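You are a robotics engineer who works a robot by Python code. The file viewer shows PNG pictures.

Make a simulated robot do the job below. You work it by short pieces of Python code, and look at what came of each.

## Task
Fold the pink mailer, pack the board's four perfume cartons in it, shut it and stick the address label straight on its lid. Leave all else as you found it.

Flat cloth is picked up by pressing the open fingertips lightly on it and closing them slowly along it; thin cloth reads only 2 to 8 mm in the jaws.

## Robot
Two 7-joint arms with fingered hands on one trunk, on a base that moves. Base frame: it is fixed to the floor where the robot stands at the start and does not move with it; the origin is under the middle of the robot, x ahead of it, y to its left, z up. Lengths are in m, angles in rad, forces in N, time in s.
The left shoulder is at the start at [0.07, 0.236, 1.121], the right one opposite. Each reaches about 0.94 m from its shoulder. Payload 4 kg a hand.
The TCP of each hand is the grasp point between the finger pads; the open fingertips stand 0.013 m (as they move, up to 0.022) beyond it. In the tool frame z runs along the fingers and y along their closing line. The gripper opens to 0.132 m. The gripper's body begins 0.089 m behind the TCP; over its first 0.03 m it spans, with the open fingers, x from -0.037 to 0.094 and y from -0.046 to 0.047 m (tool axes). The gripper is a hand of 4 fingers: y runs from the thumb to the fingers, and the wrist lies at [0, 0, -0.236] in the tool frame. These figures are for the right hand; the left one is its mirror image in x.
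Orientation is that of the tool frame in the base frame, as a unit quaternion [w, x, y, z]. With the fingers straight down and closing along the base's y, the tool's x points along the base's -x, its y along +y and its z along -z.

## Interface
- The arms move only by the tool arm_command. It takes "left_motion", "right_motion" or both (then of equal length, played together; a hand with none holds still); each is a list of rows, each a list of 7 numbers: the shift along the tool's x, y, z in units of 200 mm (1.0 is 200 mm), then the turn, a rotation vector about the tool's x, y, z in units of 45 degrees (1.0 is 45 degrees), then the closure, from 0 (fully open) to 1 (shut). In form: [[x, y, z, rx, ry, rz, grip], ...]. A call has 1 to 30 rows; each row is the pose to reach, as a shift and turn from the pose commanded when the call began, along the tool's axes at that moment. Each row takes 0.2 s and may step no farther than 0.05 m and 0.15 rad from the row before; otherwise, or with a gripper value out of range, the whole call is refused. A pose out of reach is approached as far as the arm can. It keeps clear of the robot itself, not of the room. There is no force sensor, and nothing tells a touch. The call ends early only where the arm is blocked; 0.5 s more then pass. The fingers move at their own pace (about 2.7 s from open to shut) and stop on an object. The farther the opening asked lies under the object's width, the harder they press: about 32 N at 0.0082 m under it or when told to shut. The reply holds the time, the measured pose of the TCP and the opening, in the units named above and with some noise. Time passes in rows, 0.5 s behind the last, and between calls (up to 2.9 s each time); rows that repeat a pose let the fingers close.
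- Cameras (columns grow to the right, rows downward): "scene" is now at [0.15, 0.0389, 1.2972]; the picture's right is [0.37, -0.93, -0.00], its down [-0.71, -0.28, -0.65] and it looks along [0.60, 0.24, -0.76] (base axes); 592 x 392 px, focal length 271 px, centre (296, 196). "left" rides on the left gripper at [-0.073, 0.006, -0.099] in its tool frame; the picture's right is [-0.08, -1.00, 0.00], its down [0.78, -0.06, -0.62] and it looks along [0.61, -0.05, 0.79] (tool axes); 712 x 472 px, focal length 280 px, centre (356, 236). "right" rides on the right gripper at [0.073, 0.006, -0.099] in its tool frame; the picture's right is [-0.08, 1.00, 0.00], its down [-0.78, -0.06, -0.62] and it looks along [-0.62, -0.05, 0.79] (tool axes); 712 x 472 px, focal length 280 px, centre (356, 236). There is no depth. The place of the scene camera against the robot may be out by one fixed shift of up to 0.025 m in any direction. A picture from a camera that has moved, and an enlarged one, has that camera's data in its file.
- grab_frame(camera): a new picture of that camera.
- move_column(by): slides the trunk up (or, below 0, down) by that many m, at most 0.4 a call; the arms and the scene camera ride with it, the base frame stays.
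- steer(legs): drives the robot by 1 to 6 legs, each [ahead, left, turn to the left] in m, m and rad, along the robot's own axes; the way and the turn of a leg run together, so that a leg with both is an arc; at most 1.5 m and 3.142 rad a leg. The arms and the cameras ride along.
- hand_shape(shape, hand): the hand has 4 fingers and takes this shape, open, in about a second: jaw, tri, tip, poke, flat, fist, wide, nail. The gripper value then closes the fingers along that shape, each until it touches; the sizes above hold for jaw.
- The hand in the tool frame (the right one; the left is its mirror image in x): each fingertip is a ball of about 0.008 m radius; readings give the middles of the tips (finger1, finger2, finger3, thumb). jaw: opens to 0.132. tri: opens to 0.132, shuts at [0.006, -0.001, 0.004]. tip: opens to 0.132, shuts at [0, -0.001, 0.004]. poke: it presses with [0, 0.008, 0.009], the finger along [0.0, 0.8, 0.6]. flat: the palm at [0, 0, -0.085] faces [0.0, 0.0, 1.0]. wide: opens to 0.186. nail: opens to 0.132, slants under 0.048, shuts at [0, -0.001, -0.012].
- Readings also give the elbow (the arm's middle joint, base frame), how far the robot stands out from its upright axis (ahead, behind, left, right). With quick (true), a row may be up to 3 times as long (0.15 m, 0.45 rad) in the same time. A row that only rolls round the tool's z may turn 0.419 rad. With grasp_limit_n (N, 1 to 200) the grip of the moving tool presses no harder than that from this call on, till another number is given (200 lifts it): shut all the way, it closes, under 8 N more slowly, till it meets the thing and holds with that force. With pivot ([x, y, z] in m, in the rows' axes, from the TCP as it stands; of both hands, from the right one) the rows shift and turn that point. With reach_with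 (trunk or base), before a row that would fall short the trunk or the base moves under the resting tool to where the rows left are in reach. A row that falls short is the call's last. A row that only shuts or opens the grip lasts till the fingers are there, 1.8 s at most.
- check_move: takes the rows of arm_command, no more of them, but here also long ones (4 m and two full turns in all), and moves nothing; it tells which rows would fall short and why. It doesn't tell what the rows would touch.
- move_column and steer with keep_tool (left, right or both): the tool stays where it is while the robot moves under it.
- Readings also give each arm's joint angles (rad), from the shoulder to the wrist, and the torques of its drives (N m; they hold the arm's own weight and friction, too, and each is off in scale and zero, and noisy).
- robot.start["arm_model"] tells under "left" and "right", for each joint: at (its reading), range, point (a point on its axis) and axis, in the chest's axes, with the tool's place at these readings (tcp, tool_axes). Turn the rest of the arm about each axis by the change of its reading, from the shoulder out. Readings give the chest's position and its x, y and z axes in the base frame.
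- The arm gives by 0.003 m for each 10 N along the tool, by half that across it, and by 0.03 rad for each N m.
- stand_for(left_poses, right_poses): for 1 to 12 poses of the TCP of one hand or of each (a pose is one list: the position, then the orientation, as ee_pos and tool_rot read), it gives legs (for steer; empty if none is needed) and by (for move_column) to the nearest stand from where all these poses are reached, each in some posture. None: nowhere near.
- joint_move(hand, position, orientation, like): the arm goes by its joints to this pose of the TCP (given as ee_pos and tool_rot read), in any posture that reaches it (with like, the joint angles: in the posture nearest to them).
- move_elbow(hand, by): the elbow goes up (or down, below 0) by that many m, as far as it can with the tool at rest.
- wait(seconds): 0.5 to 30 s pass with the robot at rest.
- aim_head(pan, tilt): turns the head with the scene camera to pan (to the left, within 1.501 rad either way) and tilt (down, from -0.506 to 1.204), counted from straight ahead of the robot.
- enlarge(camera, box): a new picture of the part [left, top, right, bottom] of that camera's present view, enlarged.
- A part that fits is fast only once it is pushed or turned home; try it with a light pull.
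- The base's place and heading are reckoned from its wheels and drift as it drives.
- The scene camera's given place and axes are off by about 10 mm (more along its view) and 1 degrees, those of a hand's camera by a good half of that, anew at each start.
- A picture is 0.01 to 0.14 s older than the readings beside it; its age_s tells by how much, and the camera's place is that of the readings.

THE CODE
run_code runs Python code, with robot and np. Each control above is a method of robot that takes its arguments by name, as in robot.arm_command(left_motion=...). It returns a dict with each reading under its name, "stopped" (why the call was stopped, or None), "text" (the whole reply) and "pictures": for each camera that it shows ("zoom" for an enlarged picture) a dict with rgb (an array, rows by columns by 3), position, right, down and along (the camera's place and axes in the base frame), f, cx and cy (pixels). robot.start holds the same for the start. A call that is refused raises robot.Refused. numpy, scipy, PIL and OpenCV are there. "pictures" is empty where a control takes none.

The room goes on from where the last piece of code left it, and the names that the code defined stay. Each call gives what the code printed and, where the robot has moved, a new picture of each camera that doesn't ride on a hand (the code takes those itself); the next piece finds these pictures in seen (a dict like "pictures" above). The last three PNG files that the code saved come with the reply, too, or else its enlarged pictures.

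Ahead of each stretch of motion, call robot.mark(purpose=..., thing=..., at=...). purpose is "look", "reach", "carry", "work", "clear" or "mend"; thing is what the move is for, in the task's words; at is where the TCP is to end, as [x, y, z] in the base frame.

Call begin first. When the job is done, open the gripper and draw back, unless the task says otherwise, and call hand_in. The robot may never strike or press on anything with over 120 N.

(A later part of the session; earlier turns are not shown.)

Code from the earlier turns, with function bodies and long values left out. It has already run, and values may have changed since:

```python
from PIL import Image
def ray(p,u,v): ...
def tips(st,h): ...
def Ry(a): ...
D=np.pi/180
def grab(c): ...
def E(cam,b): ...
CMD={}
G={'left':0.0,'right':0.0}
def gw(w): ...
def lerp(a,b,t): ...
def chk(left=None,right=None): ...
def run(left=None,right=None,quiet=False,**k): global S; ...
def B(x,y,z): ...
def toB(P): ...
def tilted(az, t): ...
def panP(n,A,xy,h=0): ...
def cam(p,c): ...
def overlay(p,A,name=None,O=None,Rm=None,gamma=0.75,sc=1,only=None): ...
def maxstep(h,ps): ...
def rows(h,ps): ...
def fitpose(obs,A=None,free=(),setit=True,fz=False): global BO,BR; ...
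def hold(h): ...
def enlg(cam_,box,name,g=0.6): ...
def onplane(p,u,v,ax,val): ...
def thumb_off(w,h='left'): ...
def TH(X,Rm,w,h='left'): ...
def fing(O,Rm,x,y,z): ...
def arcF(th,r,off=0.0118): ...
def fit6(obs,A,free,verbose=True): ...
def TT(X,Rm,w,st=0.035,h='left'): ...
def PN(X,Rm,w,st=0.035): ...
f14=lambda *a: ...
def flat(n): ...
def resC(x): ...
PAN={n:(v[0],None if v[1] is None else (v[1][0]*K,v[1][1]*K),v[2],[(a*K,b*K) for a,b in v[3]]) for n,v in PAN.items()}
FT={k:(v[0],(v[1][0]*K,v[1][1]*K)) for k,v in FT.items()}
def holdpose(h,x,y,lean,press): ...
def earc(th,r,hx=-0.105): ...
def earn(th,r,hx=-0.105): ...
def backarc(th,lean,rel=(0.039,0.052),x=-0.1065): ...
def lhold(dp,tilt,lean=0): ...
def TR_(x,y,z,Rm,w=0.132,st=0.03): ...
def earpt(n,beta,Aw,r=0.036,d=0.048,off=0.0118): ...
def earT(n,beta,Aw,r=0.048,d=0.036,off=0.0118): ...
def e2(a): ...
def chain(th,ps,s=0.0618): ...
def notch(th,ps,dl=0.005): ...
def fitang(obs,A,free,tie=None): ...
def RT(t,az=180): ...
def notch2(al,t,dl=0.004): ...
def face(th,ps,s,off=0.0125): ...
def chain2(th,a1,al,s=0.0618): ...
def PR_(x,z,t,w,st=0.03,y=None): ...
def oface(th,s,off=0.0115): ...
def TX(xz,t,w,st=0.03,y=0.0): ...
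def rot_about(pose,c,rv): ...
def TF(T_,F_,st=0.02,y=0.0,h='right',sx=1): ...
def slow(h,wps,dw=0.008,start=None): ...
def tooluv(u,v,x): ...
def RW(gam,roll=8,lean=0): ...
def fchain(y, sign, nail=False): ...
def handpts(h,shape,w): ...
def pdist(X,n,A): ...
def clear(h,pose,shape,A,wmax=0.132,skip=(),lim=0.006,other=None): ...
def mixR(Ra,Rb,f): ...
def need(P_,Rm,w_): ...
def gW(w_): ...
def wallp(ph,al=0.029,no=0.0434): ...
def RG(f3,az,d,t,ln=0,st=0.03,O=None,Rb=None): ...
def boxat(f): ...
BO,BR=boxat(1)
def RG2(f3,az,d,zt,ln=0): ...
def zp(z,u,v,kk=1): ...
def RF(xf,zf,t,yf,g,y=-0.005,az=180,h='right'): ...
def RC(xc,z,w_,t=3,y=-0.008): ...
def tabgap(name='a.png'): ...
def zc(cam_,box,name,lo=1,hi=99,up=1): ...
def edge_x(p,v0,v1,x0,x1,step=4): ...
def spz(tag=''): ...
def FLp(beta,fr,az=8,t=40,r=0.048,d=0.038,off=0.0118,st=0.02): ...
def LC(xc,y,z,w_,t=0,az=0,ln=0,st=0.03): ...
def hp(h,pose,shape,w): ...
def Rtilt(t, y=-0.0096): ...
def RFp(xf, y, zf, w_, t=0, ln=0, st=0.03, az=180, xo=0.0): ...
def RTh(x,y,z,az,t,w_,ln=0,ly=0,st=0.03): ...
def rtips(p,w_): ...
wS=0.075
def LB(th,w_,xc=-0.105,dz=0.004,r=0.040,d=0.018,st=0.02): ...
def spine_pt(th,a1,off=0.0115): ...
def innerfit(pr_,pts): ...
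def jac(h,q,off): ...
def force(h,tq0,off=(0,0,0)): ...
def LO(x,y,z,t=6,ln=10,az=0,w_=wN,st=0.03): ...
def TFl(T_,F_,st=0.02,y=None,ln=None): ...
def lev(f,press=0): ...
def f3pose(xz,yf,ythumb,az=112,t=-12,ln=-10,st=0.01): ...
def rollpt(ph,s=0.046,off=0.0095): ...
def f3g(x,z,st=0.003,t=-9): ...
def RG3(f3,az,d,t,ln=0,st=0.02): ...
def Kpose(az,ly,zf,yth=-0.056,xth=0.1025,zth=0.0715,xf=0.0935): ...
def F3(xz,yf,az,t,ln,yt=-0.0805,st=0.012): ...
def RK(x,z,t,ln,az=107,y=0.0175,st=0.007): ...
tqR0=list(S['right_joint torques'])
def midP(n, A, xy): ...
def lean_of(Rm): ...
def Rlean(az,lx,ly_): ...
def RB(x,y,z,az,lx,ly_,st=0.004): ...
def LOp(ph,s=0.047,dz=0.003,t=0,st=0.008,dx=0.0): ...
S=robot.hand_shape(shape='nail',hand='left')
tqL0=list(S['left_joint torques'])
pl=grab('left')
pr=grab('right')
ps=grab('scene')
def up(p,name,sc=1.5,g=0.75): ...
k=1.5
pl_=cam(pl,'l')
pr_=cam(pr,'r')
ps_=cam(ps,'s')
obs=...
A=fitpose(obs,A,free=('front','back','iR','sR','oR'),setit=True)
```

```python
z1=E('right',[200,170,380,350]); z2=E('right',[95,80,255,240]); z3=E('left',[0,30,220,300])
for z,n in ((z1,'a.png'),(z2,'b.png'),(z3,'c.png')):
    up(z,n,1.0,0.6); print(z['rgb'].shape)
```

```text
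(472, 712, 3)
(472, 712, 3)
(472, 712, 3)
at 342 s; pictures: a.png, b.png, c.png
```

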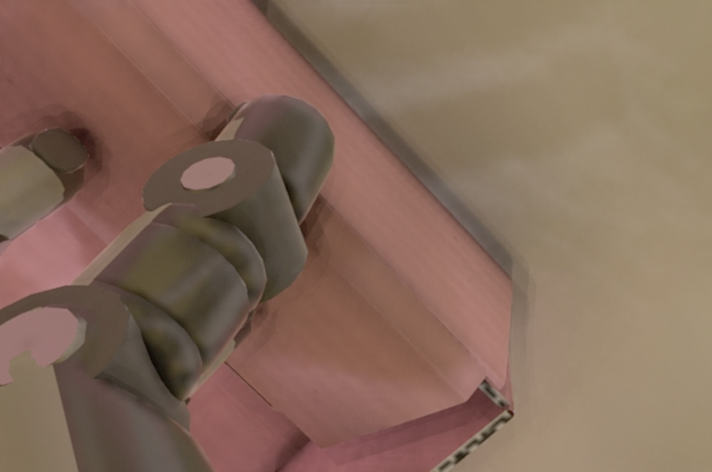

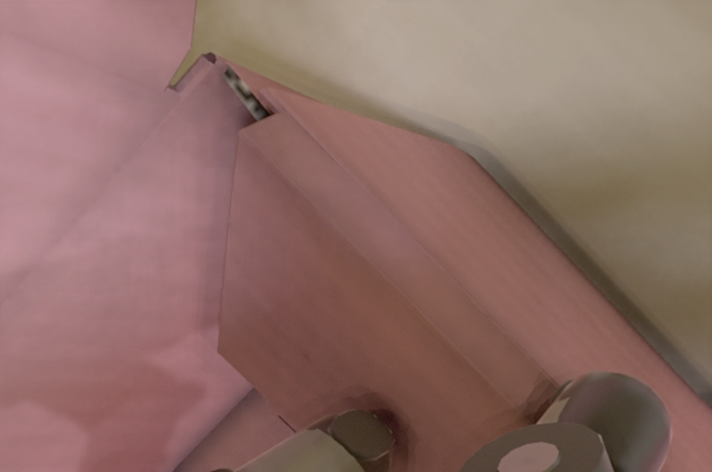

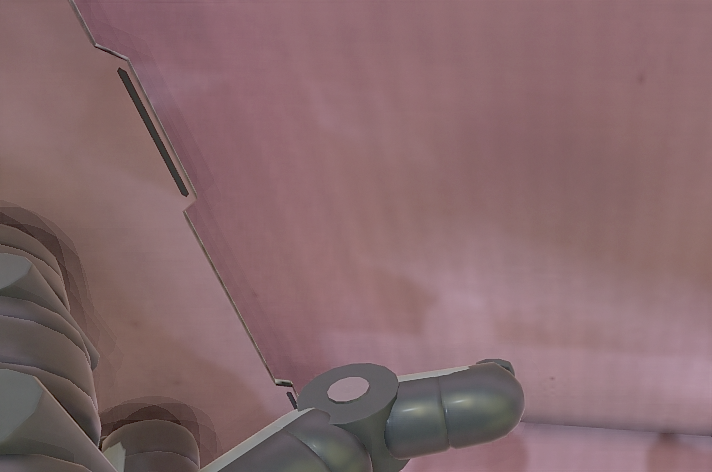

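```python
for ph,s in [(50,0.035),(40,0.039),(30,0.043),(20,0.046),(10,0.047),(0,0.047)]:
    p=LOp(ph,s=s,t=1); print(ph,np.round(toB(p[0]+p[1]@np.array([0,0.1005,-0.010])),4))
    AA=dict(A); AA['iR']=270-ph-A['oR']-A['sR']
    print('   ',clear('left',p,'nail',AA,other=('right',(CMD['right'][0],CMD['right'][1],G['right']),'jaw',0.075)))
```

```text
50 [0.0696 0.004  0.0518]
    [('iR', 'f1_2', -1)]
40 [0.07   0.004  0.0432]
    [('iR', 'f1_2', -2)]
30 [0.0726 0.004  0.0345]
    [('iR', 'f1_2', -2)]
20 [0.0775 0.004  0.027 ]
    [('iR', 'f1_2', -3)]
10 [0.0845 0.004  0.0224]
    [('iR', 'f1_2', -3)]
0 [0.0923 0.004  0.02  ]
    [('eFR', 'f1_2', 5), ('eBR', 'f3_2', 5), ('iR', 'f3_2', -4)]
at 342 s; pictures: none, as the robot has not moved
```

```python
robot.mark(purpose='work',thing='right inner wall of the mailer',at=list(LOp(0)[0]))
wp=[LOp(48,0.037,t=2),LOp(40,0.041,t=1),LOp(30,0.044,t=1),LOp(20,0.046,t=0),LOp(14,0.047,t=0)]
run(left=slow('left',wp))
print(toB(tips(S,'left'))); print(toB(tips(S,'right'))[3])
print(force('right',tqR0,(0,-0.048,0.004)), force('left',tqL0,(0,0.1,-0.01)))
pl=grab('left'); pr=grab('right'); up(pl,'a.png'); up(pr,'b.png')
```

```text
t 344.2 chest [0.1344, -0.0762, 1.2946]
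left box [-0.0232  0.0087  0.0164] err(box)mm [-4.2  4.2  2.7] rot [-0.013 -0.069 -0.019] w 0.0407 elb uvz [0.427 0.324 1.22 ]
   q [1.325, 0.756, -1.941, 1.81, -1.002, -0.312, 1.197] tq [11.12, -3.31, 7.27, 1.75, 2.33, -0.17, 0.5]
right box [ 0.1579 -0.0426  0.0679] err(box)mm [3.8 1.6 1.9] rot [ 0.014 -0.004 -0.017] w 0.0665 elb uvz [ 0.486 -0.231  1.281]
   q [1.587, -0.311, -2.234, 1.609, -1.297, -0.267, -0.735] tq [13.11, -4.98, 11.46, 1.8, 3.43, -0.25, -0.1]
[[ 0.081  -0.0168  0.0393]
 [ 0.0054  0.0079  0.0297]
 [ 0.0755  0.0295  0.0349]
 [-0.0541  0.0089  0.0274]]
[ 0.1285 -0.0165  0.0609]
(array([-12. ,  -0.4,  -5.5]), array([-1. ,  0.5,  0.9, -0.6, -0.2,  0.1, -0. ])) (array([ 15.1,   4. , -20.2]), array([-0.4,  0.2,  0.1,  0.5, -0.2,  0.2,  0.2]))
at 344 s; pictures: scene, a.png, b.png
```

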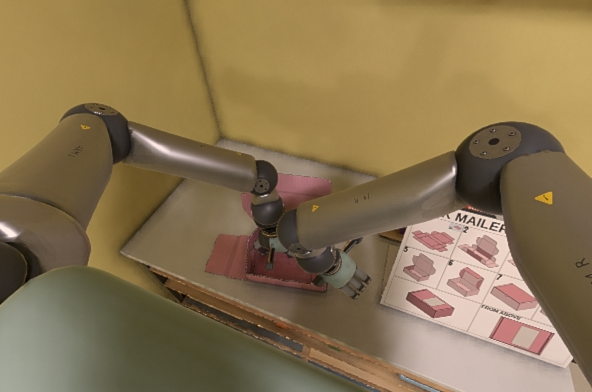

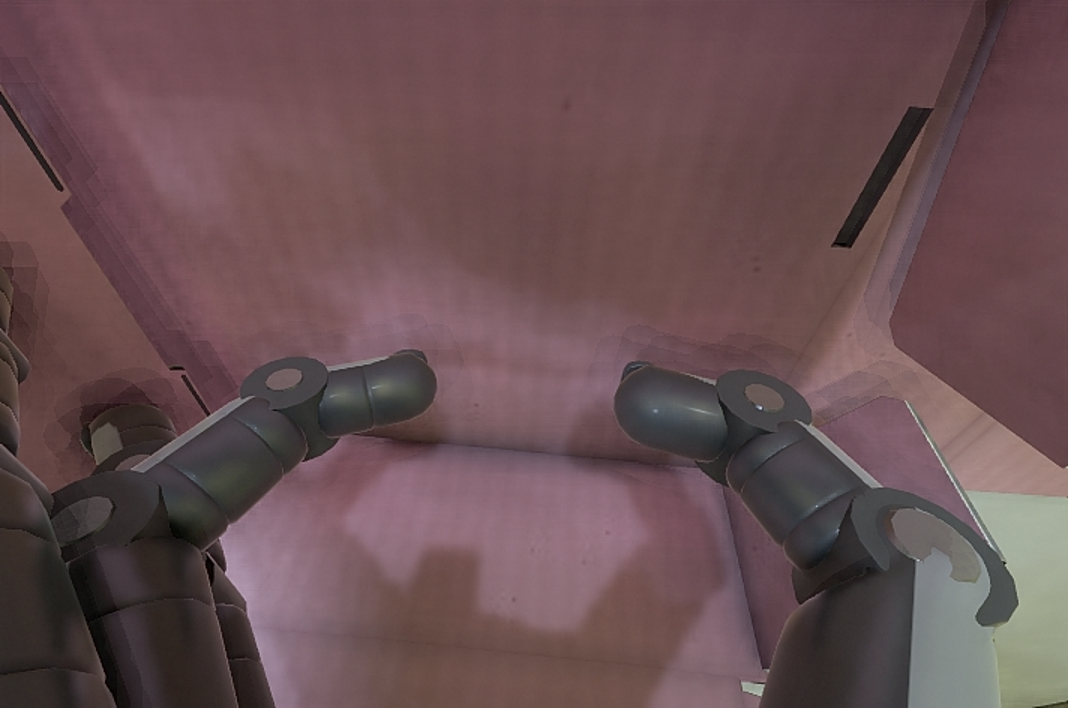

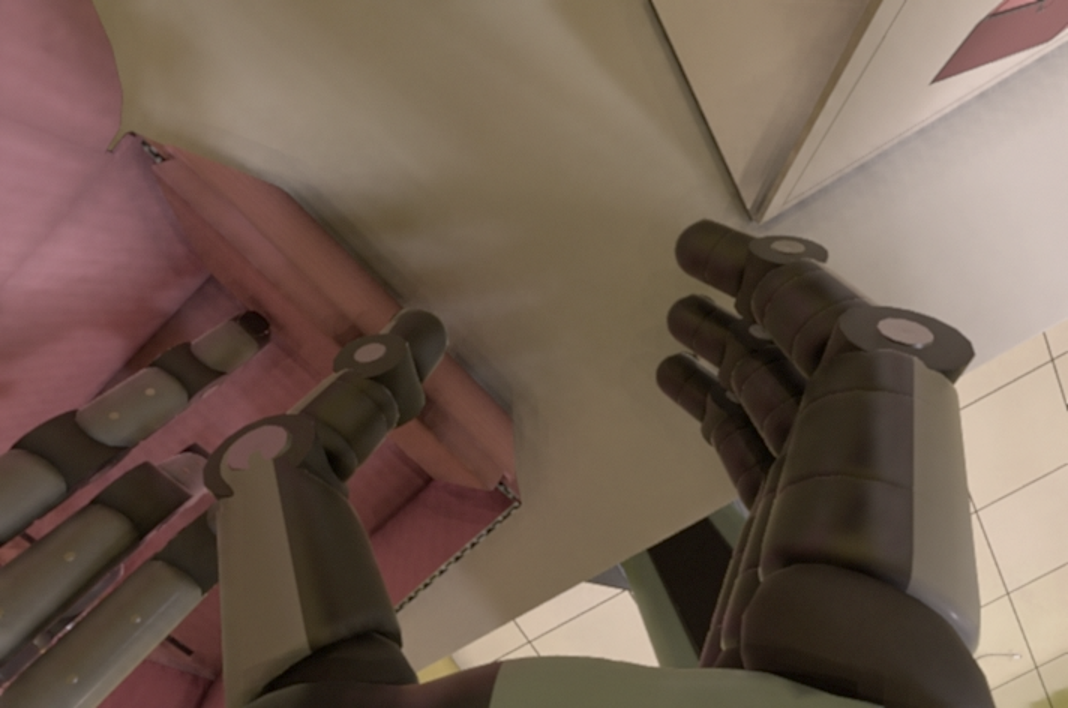

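```python
z1=E('right',[230,220,380,370]); z2=E('right',[60,70,220,230]); z3=E('left',[0,30,220,300])
for z,n in ((z1,'a.png'),(z2,'b.png'),(z3,'c.png')):
    up(z,n,1.3,0.6)
```

```text
at 345 s; pictures: a.png, b.png, c.png
```

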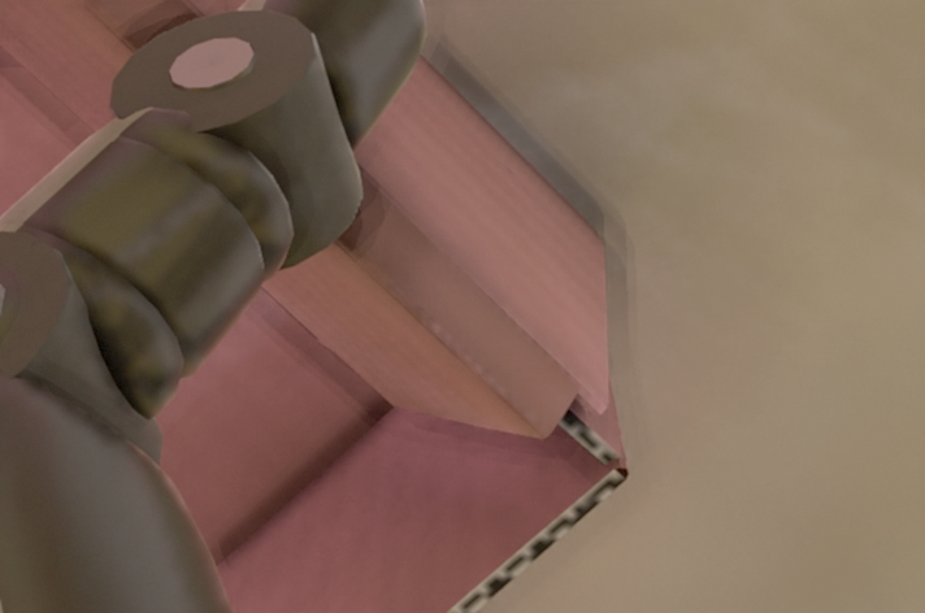

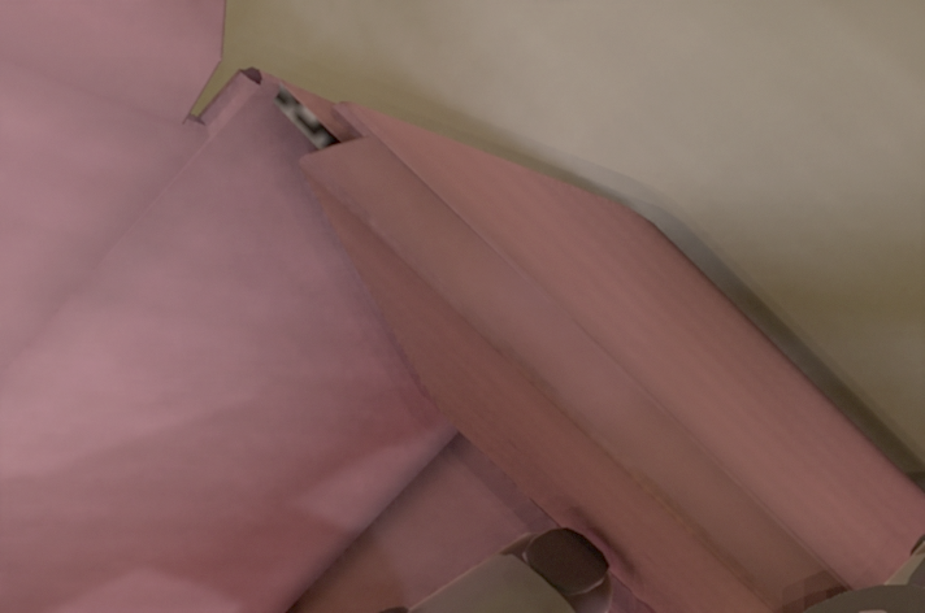

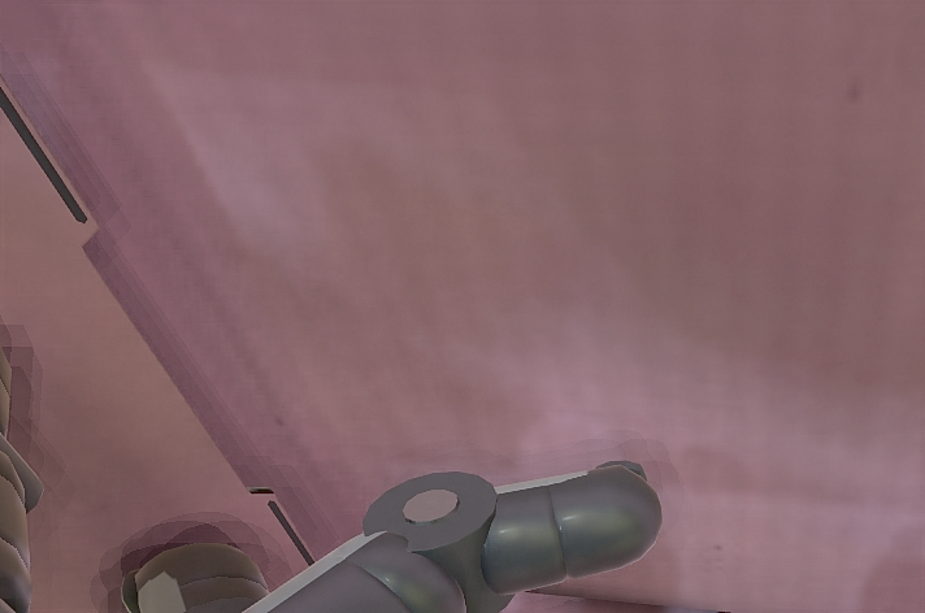

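```python
pl_=cam(pl,'l'); pr_=cam(pr,'r'); Z1=cam(z1,'r'); Z2=cam(z2,'r'); Z3=cam(z3,'l'); q=1.3
print({n:PAN[n][3] for n in ('oR','sR','iR')})
obs=[(('base',(-0.1015,-0.0505)),pl_,921/k,108/k),(('base',(-0.1015,-0.0225)),pl_,842/k,246/k),
 (('back',(-0.103,0.131)),pl_,768/k,668/k),('wFR',Z1,625/q,470/q),(('back',(0.103,0.131)),Z2,250/q,74/q),
 (('iR',(0.2373,-0.0225)),Z3,83/q,247/q),(('iR',(0.2373,0.0225)),Z3,252/q,490/q),('iFR',Z1,394/q,406/q),('iBR',Z2,440/q,415/q),
 (('iR',(0.1775,-0.0624)),Z1,545/q,437/q),(('iR',(0.1775,0.0624)),Z2,300/q,160/q),
 (('oR',(0.169,-0.0665)),Z1,603/q,413/q),(('oR',(0.169,0.0665)),Z2,340/q,103/q)]
A2=fitpose(obs,A,free=('front','back','iR','sR','oR'),setit=True)
overlay(pl_,A2,'a.png',sc=1.5); overlay(pr_,A2,'b.png',sc=1.5)
print(toB(tips(S,'left'))); print(toB(tips(S,'right'))[3])
for n,xy in (('oR',(0.17,0)),('iR',(0.1765,0)),('iR',(0.2373,0)),('iR',(0.24,0))): print(n,xy,np.round(panP(n,A2,xy)[0],4))
```

```text
{'oR': [(np.float64(0.1077425951062811), np.float64(-0.06968672435773227)), (np.float64(0.17001583814936097), np.float64(-0.06968672435773227)), (np.float64(0.17001583814936097), np.float64(0.06968672435773227)), (np.float64(0.1077425951062811), np.float64(0.06968672435773227))], 'sR': [(np.float64(0.17001583814936097), np.float64(-0.06573286765658436)), (np.float64(0.1759466232010829), np.float64(-0.06573286765658436)), (np.float64(0.1759466232010829), np.float64(0.06573286765658436)), (np.float64(0.17001583814936097), np.float64(0.06573286765658436))], 'iR': [(np.float64(0.1759466232010829), np.float64(-0.06573286765658436)), (np.float64(0.2377256341565193), np.float64(-0.0627674751307234)), (np.float64(0.2377256341565193), np.float64(-0.04942320876434913)), (np.float64(0.24019679459473675), np.float64(-0.04744628041377516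)), (np.float64(0.24019679459473675), np.float64(-0.025700068557461545)), (np.float64(0.2377256341565193), np.float64(-0.02372314020688758)), (np.float64(0.2377256341565193), np.float64(0.02372314020688758)), (np.float64(0.24019679459473675), np.float64(0.025700068557461545)), (np.float64(0.24019679459473675), np.float64(0.04744628041377516)), (np.float64(0.2377256341565193), np.float64(0.04942320876434913)), (np.float64(0.2377256341565193), np.float64(0.0627674751307234)), (np.float64(0.1759466232010829), np.float64(0.06573286765658436))]}
pose uvz [0.544 0.051 0.753] yaw rel table 12.3 shift(box) [ 7.4 -2.2  0. ] {'front': 81.6, 'back': 81.1, 'iR': 112.0, 'sR': 31.6, 'oR': 90.2} res mm [0.8 1.1 2.3 0.9 1.  1.9 2.2 0.6 1.5 3.  4.2 3.2 4.3]
[[ 0.0737 -0.0144  0.0393]
 [-0.002   0.0101  0.0296]
 [ 0.0681  0.0319  0.0349]
 [-0.0615  0.0109  0.0274]]
[ 0.1211 -0.0141  0.0609]
oR (0.17, 0) [0.1076 0.     0.0623]
iR (0.1765, 0) [0.1041 0.     0.0669]
iR (0.2373, 0) [0.0682 0.     0.0178]
iR (0.24, 0) [0.0666 0.     0.0156]
at 345 s; pictures: a.png, b.png
```

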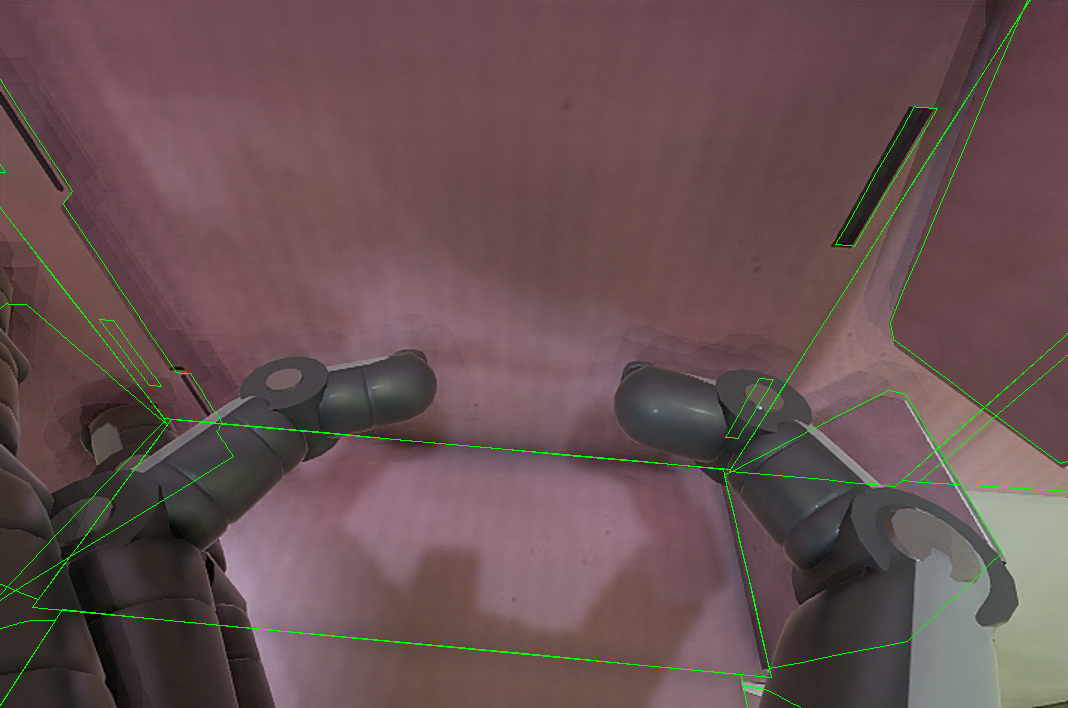

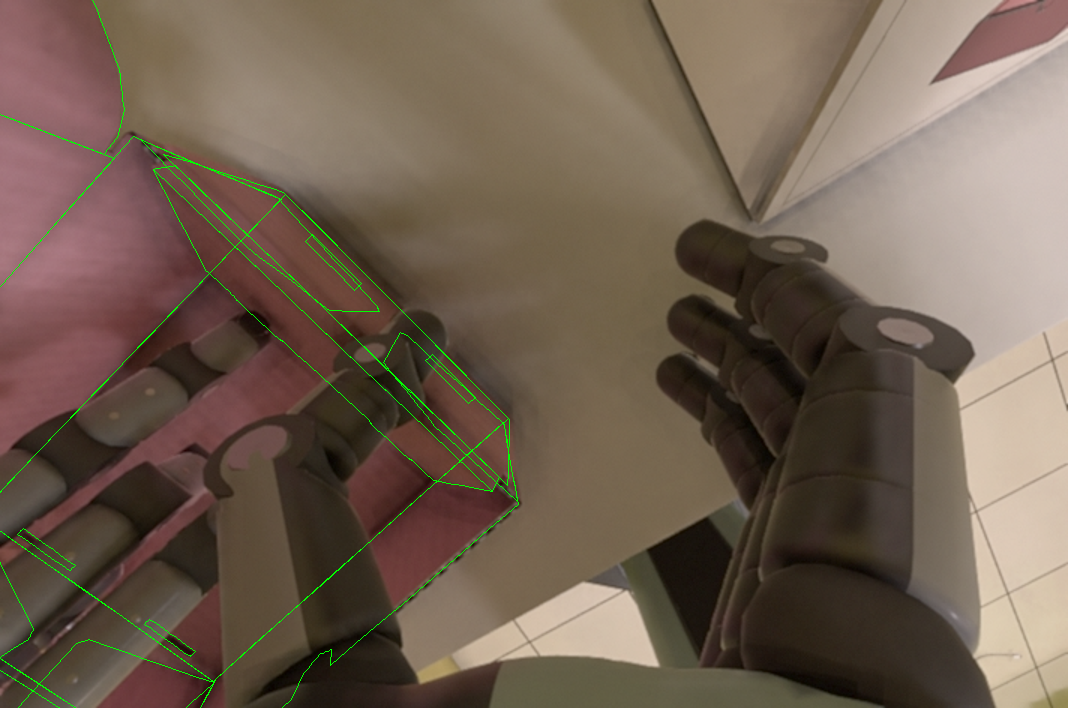

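```python
def onY(p,u,v,y):
    o,d=ray(p,u,v); o=toB(o); d=BR.T@d; t=(y-o[1])/d[1]; return np.round(o+t*d,4)
def onX(p,u,v,x):
    o,d=ray(p,u,v); o=toB(o); d=BR.T@d; t=(x-o[0])/d[0]; return np.round(o+t*d,4)
print('cam',toB(Z1['position']),toB(Z3['position']))
print('F outer crease',onY(Z1,578/q,392/q,-0.0657),'inner',onY(Z1,545/q,437/q,-0.0657),'oR top',onY(Z1,603/q,413/q,-0.0697),'foot',onY(Z1,394/q,406/q,-0.0628))
print('B outer crease',onY(Z2,376/q,137/q,0.0657),'inner',onY(Z2,300/q,160/q,0.0657),'oR top',onY(Z2,340/q,103/q,0.0697),'foot',onY(Z2,440/q,415/q,0.0628))
print('F ear top',onX(Z1,570/q,415/q,0.105),onX(Z1,612/q,460/q,0.105),'B ear top',onX(Z2,283/q,95/q,0.105),onX(Z2,325/q,143/q,0.105))
print('tab',onY(Z3,83/q,247/q,-0.0237),onY(Z3,252/q,490/q,0.0237))
for n in ('eFR','eBR'):
    print(n,np.round(panP(n,A2,PAN[n][3]),4).tolist())
```

```text
cam [ 0.157  -0.0187  0.1928] [-0.0322 -0.0637  0.0953]
F outer crease [ 0.1074 -0.0657  0.0613] inner [ 0.1021 -0.0657  0.0656] oR top [ 0.1079 -0.0697  0.0619] foot [ 0.0663 -0.0628  0.0153]
B outer crease [0.1086 0.0657 0.063 ] inner [0.1033 0.0657 0.0686] oR top [0.1089 0.0697 0.0639] foot [0.0682 0.0628 0.0199]
F ear top [ 0.105  -0.0668  0.0625] [ 0.105  -0.0744  0.0636] B ear top [0.105  0.0744 0.0634] [0.105  0.0675 0.065 ]
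tab [ 0.0696 -0.0237  0.016 ] [0.0721 0.0237 0.0138]
eFR [[0.1048, -0.0691, 0.0024], [0.1048, -0.0084, 0.0114], [0.1048, -0.0059, 0.0148], [0.1048, -0.0116, 0.0529], [0.1048, -0.0379, 0.062], [0.1048, -0.0775, 0.0596]]
eBR [[0.1048, 0.0691, 0.0024], [0.1048, 0.0085, 0.0119], [0.1048, 0.0061, 0.0153], [0.1048, 0.012, 0.0534], [0.1048, 0.0384, 0.0623], [0.1048, 0.078, 0.0596]]
at 345 s; pictures: none, as the robot has not moved
```

```python
A=dict(A2); A.update(sR=47,iR=97)
R0=CMD['right'][1].copy()
print('cmd thumb',toB(CMD['right'][0]+R0@thumb_off(wS)) if 1 else '')
def RTm(p,Rm,w_,st=0.01): return (TH(B(*p),Rm,w_,'right'),Rm,gw(w_),st)
Lw=[LO(0.0725,0.006,0.036,6,3,st=0.008),LO(0.072,0.006,0.032,14,3,st=0.008)]
L=slow('left',Lw); 
r1=RTm((0.1165,-0.013,0.058),R0,wS)
cur=(CMD['right'][0],CMD['right'][1],G['right'])
Rr_=[lerp(cur,r1[:3],min(1,(i+1)/2)) for i in range(len(L))]
print(len(L)); 
print(clear('left',L[-1],'nail',A,other=('right',r1,'jaw',0.132)))
chk(L,Rr_)
```

```text
cmd thumb [ 0.1103 -0.0112  0.058 ]
4
[('base', 'th1', -11), ('iR', 'f1_2', -4), ('table', 'th1', -8)]
every row is in reach
left fingertips at the last pose, as now bent (base frame): [[0.512, 0.185, 0.786], [0.489, 0.26, 0.764], [0.547, 0.216, 0.781], [0.456, 0.307, 0.752]]
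right fingertips at the last pose, as now bent (base frame): [[0.553, 0.062, 0.829], [0.533, 0.061, 0.819], [0.512, 0.063, 0.809], [0.536, 0.148, 0.813]]
at 345 s; pictures: scene
```

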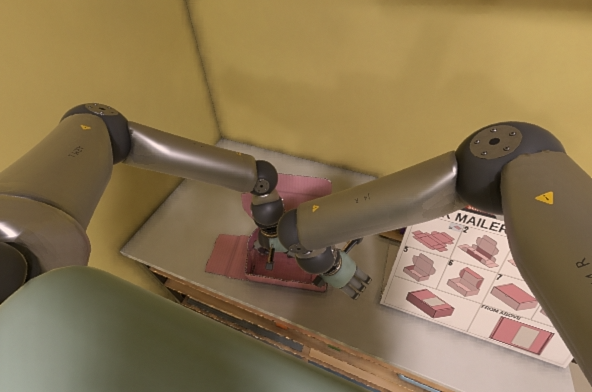

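```python
robot.mark(purpose='mend',thing='mailer: hold the box while the wedged ears are freed',at=list(Lw[-1][0]))
curL=(CMD['left'][0],CMD['left'][1],G['left'])
def LOi(a,b,n):  # interpolate outer-finger pose parameters
    return [LO(*(np.array(a)+(np.array(b)-np.array(a))*(i+1)/n))[:3] for i in range(n)]
L=LOi((0.074,0.006,0.024,0,3),(0.072,0.006,0.032,14,3),4)
Rr_=[lerp(cur,r1[:3],(i+1)/4) for i in range(4)]
run(L,Rr_)
def rep():
    print('L',toB(tips(S,'left')).round(4).tolist()); print('R',toB(tips(S,'right')).round(4).tolist())
    print('FR',force('right',tqR0,(0,-0.048,0.004)),'FL',force('left',tqL0,(0,0.03,0.0)))
rep()
pl=grab('left'); pr=grab('right'); overlay(cam(pl,'l'),A,'a.png',sc=1.5); overlay(cam(pr,'r'),A,'b.png',sc=1.5)
```

```text
t 346.1 chest [0.1353, -0.0792, 1.2916]
left box [-0.0247  0.0097  0.0031] err(box)mm [-1.6  1.9  5. ] rot [-0.003  0.014 -0.003] w 0.0407 elb uvz [0.397 0.356 1.21 ]
   q [1.274, 0.866, -1.953, 1.817, -0.778, -0.26, 1.037] tq [7.67, -0.89, 3.04, 0.68, 1.31, 0.14, -0.01]
right box [ 0.1575 -0.0439  0.0686] err(box)mm [ 4.6 -0.5  2.6] rot [ 0.012 -0.001 -0.015] w 0.0781 elb uvz [ 0.489 -0.239  1.279]
   q [1.593, -0.295, -2.232, 1.639, -1.297, -0.272, -0.728] tq [14.68, -3.92, 10.45, 0.42, 2.9, -0.94, -0.05]
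L [[0.0678, -0.0145, 0.0319], [0.0014, 0.0089, 0.0208], [0.0696, 0.0308, 0.0373], [-0.0575, 0.0096, 0.0099]]
R [[0.2056, -0.0551, 0.0779], [0.1946, -0.0714, 0.0677], [0.1816, -0.0868, 0.0572], [0.118, -0.0107, 0.0608]]
FR (array([-10.8,   2.9,  -6.1]), array([-0.9,  0.2,  0.8, -0.6, -0.2, -0. , -0.1])) FL (array([ 11.4,   2.5, -27.3]), array([-0.3,  1.8, -0.5, -0.2,  0.4,  0.3,  0. ]))
at 346 s; pictures: scene, a.png, b.png
```

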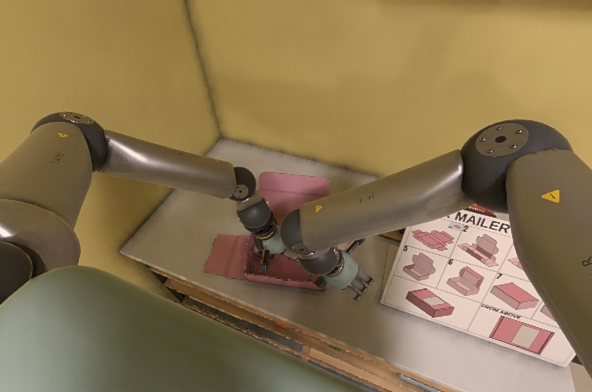

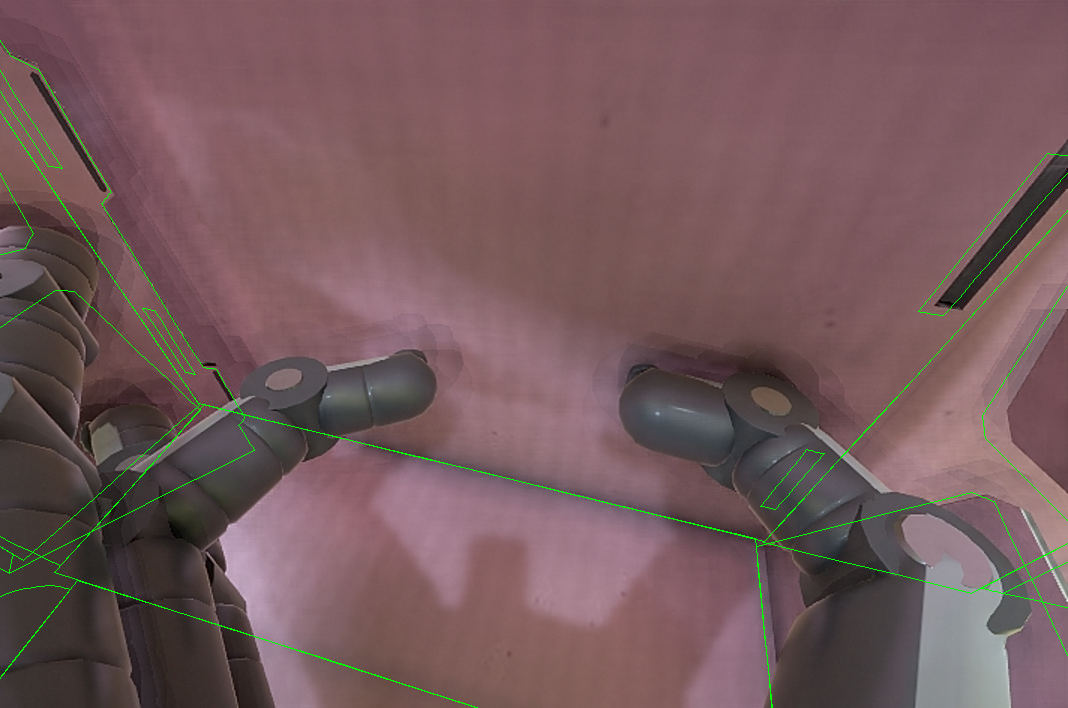

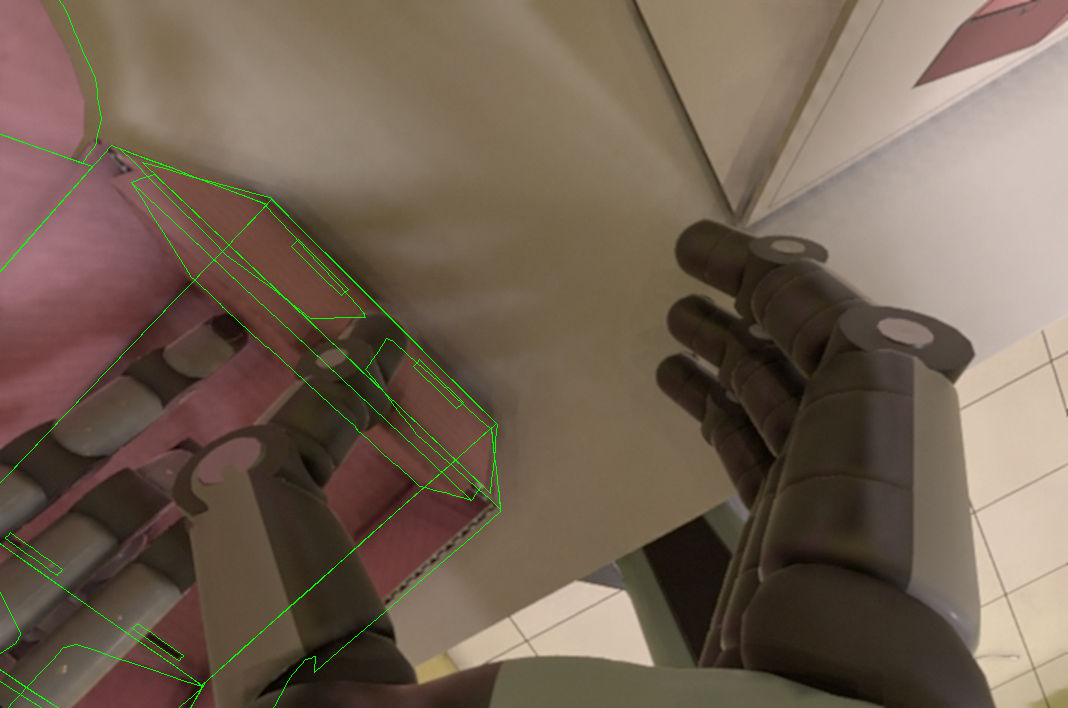

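```python
pl_=cam(pl,'l'); pr_=cam(pr,'r')
obs=[(('base',(-0.1015,-0.0225)),pl_,949/k,307/k),('wFR',pr_,494/k,504/k),(('back',(0.103,0.131)),pr_,101/k,141/k),('iFR',pr_,413/k,484/k),('iBR',pr_,187/k,277/k),
 (('iR',(0.2377,-0.0237)),pl_,102/k,205/k),(('iR',(0.2377,0.0237)),pl_,204/k,365/k),(('base',(0.109,0.0697)),pr_,262/k,197/k),(('base',(0.109,-0.0697)),pr_,490/k,420/k)]
A=fitpose(obs,A,free=('front','back','iR','oR'),setit=True)
def Rt(az,t,lx=0): return BR@Ry(lx*D)@tilted(az,t)
print(lean_of(Rt(275,-18)),lean_of(Rt(275,-18,5)),lean_of(R0))
def Rpath(keys,n):
    # keys: (thumb xyz, Rm, w); n rows per leg; thumb tip goes straight
    out=[]
    for (a,b,m) in zip(keys[:-1],keys[1:],n):
        for i in range(m):
            f=(i+1)/m; out.append(RTm(np.array(a[0])*(1-f)+np.array(b[0])*f,mixR(a[1],b[1],f),a[2]*(1-f)+b[2]*f)[:3])
    return out
def Rkey(): return (toB(CMD['right'][0]+CMD['right'][1]@thumb_off((1-G['right'])*0.132)),CMD['right'][1],(1-G['right'])*0.132)
print(Rkey()[0])
w2=0.043
keys=[Rkey(),((0.1200,-0.017,0.057),Rlean(315,-8,-18),w2),((0.1180,-0.026,0.056),Rt(275,-18,3),w2)]
Rr_=Rpath(keys,[4,6]); print(maxstep('right',Rr_) if 0 else '')
Lnow=(CMD['left'][0],CMD['left'][1],G['left'])
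for p in Rr_: print(clear('right',p,'jaw',A,other=('left',Lnow,'nail',0.132)))
chk(None,Rr_)
```

```text
pose uvz [0.544 0.052 0.753] yaw rel table 12.9 shift(box) [-1.6  0.7 -0.1] {'front': 83.1, 'back': 79.0, 'iR': 98.0, 'oR': 89.4} res mm [1.1 0.6 2.5 1.9 0.1 1.2 2.1 1.1 2.7]
[  1.6 -17.9] [  6.6 -18. ] [-20.3 -17.7]
[ 0.1179 -0.015   0.0581]

[('eFR', 'th2', 1), ('oR', 'th2', -5), ('sR', 'th2', -5), ('iR', 'th1', -2)]
[('eFR', 'th2', 2), ('oR', 'th2', -5), ('sR', 'th2', -5), ('iR', 'th1', -1)]
[('eFR', 'th2', 2), ('oR', 'th2', -4), ('sR', 'th2', -4), ('iR', 'th1', -1)]
[('eFR', 'th2', 2), ('oR', 'th2', -4), ('sR', 'th2', -4), ('iR', 'th1', 0)]
[('eFR', 'th2', 2), ('oR', 'th2', -4), ('sR', 'th2', -4), ('iR', 'th1', 0)]
[('eFR', 'th2', 2), ('oR', 'th2', -4), ('sR', 'th2', -3), ('iR', 'th1', 1)]
[('eFR', 'th2', 1), ('oR', 'th2', -3), ('sR', 'th2', -3), ('iR', 'th1', 2)]
[('eFR', 'th2', 1), ('oR', 'th2', -3), ('sR', 'th2', -3), ('iR', 'th2', 3)]
[('front', 'f3_2', 3), ('eFR', 'th2', 1), ('oR', 'th2', -3), ('sR', 'th2', -3), ('iR', 'th2', 4)]
[('front', 'f3_2', 2), ('eFR', 'th2', 0), ('oR', 'th2', -3), ('sR', 'th2', -3), ('iR', 'th2', 4)]
every row is in reach
right fingertips at the last pose, as now bent (base frame): [[0.487, 0.085, 0.783], [0.471, 0.102, 0.784], [0.457, 0.12, 0.785], [0.542, 0.16, 0.817]]
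at 346 s; pictures: scene
```

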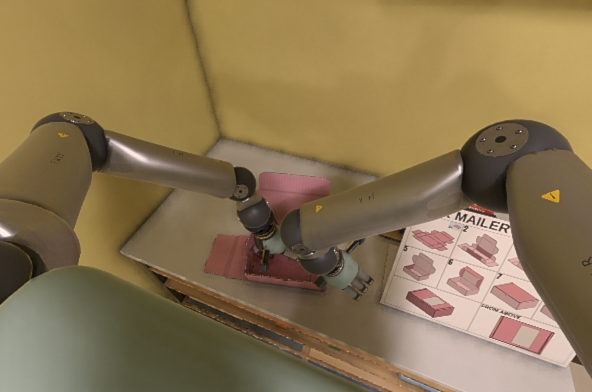

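```python
robot.mark(purpose='mend',thing='front wall of the mailer',at=list(Rr_[-1][0]))
run(None,Rr_); rep()
pl=grab('left'); pr=grab('right'); overlay(cam(pl,'l'),A,'a.png',sc=1.5); overlay(cam(pr,'r'),A,'b.png',sc=1.5)
```

```text
t 348.6 chest [0.1349, -0.0777, 1.2989]
left box [-0.0237  0.0089  0.0033] err(box)mm [-2.3  1.6  5.2] rot [0.002 0.034 0.002] w 0.0407 elb uvz [0.402 0.35  1.209]
   q [1.267, 0.846, -1.958, 1.803, -0.785, -0.279, 1.051] tq [8.66, -0.32, 4.01, 0.13, 1.71, 0.17, -0.05]
right box [ 0.1205 -0.057   0.0492] err(box)mm [ 0.1  0.5 -0.6] rot [ 0.    -0.004 -0.007] w 0.044 elb uvz [ 0.503 -0.369  1.227]
   q [1.405, 0.101, -2.051, 1.822, -1.002, -0.581, -0.229] tq [18.01, -1.85, 9.19, 2.83, 0.85, -0.41, 0.16]
L [[0.0749, -0.0166, 0.0375], [0.0026, 0.0079, 0.0205], [0.075, 0.0285, 0.0385], [-0.0558, 0.0086, 0.0098]]
R [[0.1444, -0.081, 0.0343], [0.1223, -0.0826, 0.0358], [0.0995, -0.0846, 0.0363], [0.1183, -0.0254, 0.0554]]
FR (array([-4.1, -1.1,  5.3]), array([-0.9,  0.7,  0.5,  0.1,  0. , -0.1,  0. ])) FL (array([ 11.2,   3.3, -25.9]), array([-0.4,  2.1, -0.4, -0.5,  0.5,  0.4, -0. ]))
at 349 s; pictures: scene, a.png, b.png
```

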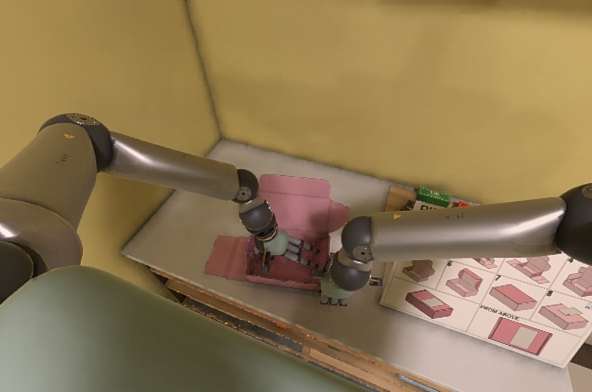

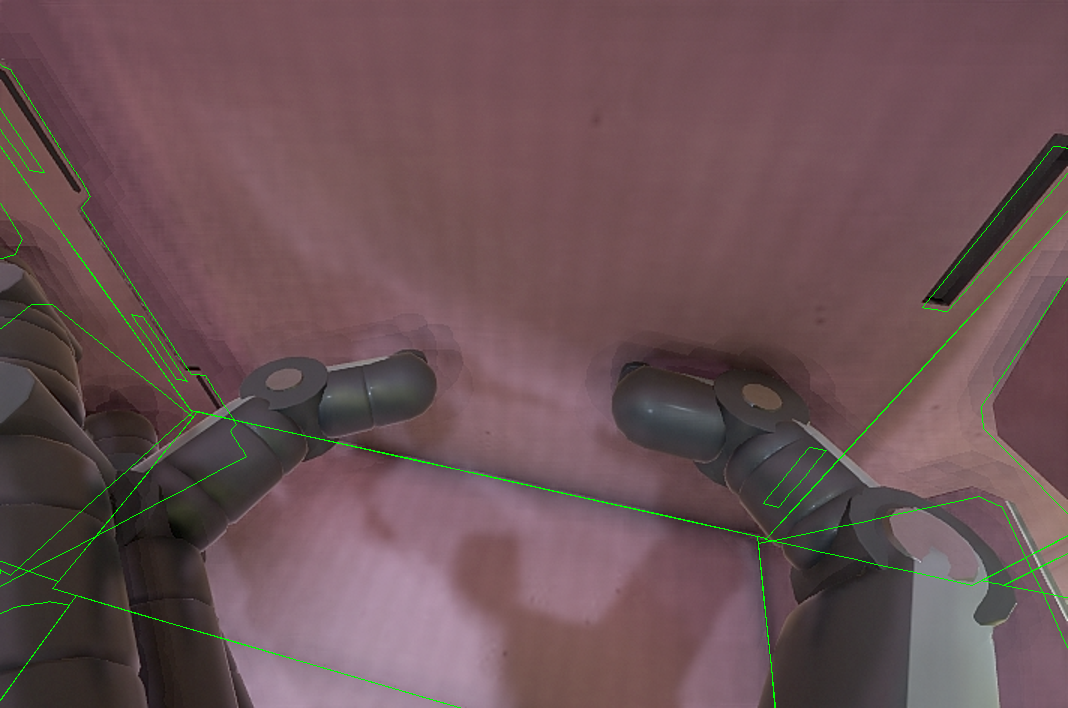

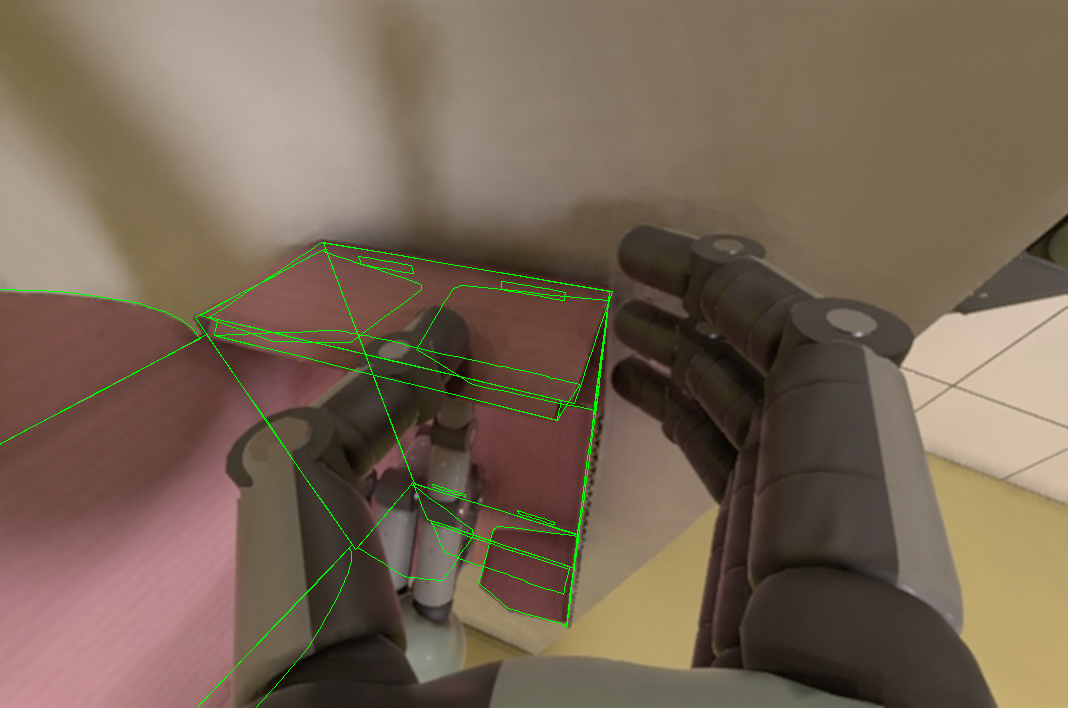

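```python
Rq=Rt(275,-18,3)
keys=[Rkey(),((0.1175,-0.022,0.064),Rq,w2),((0.1135,-0.020,0.0700),Rq,w2),((0.108,-0.018,0.0715),Rq,w2),((0.1015,-0.0175,0.0710),Rq,w2)]
Rr_=Rpath(keys,[1,2,1,2])
print(clear('right',Rr_[-1],'jaw',A,other=('left',Lnow,'nail',0.132)))
robot.mark(purpose='work',thing='right side wall of the mailer',at=list(Rr_[-1][0]))
run(None,Rr_); rep()
pl=grab('left'); pr=grab('right'); overlay(cam(pl,'l'),A,'a.png',sc=1.5); overlay(cam(pr,'r'),A,'b.png',sc=1.5); up(E('right',[110,170,440,390]),'c.png',1.5,0.6)
```

```text
[('front', 'f2_2', -8), ('eFR', 'f2_2', -8), ('oR', 'f2_2', -2), ('sR', 'th2', -7), ('iR', 'th2', -8)]
t 350.3 chest [0.1359, -0.0796, 1.2991]
left box [-0.0251  0.0111  0.0034] err(box)mm [-3.7  3.8  5.3] rot [0.002 0.031 0.006] w 0.0419 elb uvz [0.404 0.353 1.213]
   q [1.265, 0.855, -1.958, 1.803, -0.778, -0.276, 1.044] tq [6.82, -2.63, 3.81, 2.44, 2.42, 1.51, -0.2]
right box [ 0.1145 -0.0501  0.0623] err(box)mm [10.6 -1.1 -2.5] rot [-0.002 -0.018 -0.026] w 0.0443 elb uvz [ 0.503 -0.355  1.235]
   q [1.422, 0.066, -2.016, 1.799, -1.065, -0.55, -0.178] tq [17.82, -11.76, 17.6, 5.3, 6.24, -0.58, -0.22]
L [[0.0774, -0.0149, 0.0433], [0.0012, 0.0102, 0.0207], [0.0726, 0.0321, 0.0375], [-0.0582, 0.011, 0.0095]]
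R [[0.1381, -0.0746, 0.0478], [0.1159, -0.0758, 0.049], [0.0926, -0.0811, 0.0482], [0.1131, -0.0196, 0.069]]
FR (array([-23. ,   2.3,   6.5]), array([-1.1,  0.2,  0.8, -0.1,  0.4,  0. ,  0.5])) FL (array([ 15.9,  -0. , -27.6]), array([-0.4,  2.9, -0.5, -0.8,  0.6,  0.5, -0.1]))
at 350 s; pictures: scene, a.png, b.png, c.png
```

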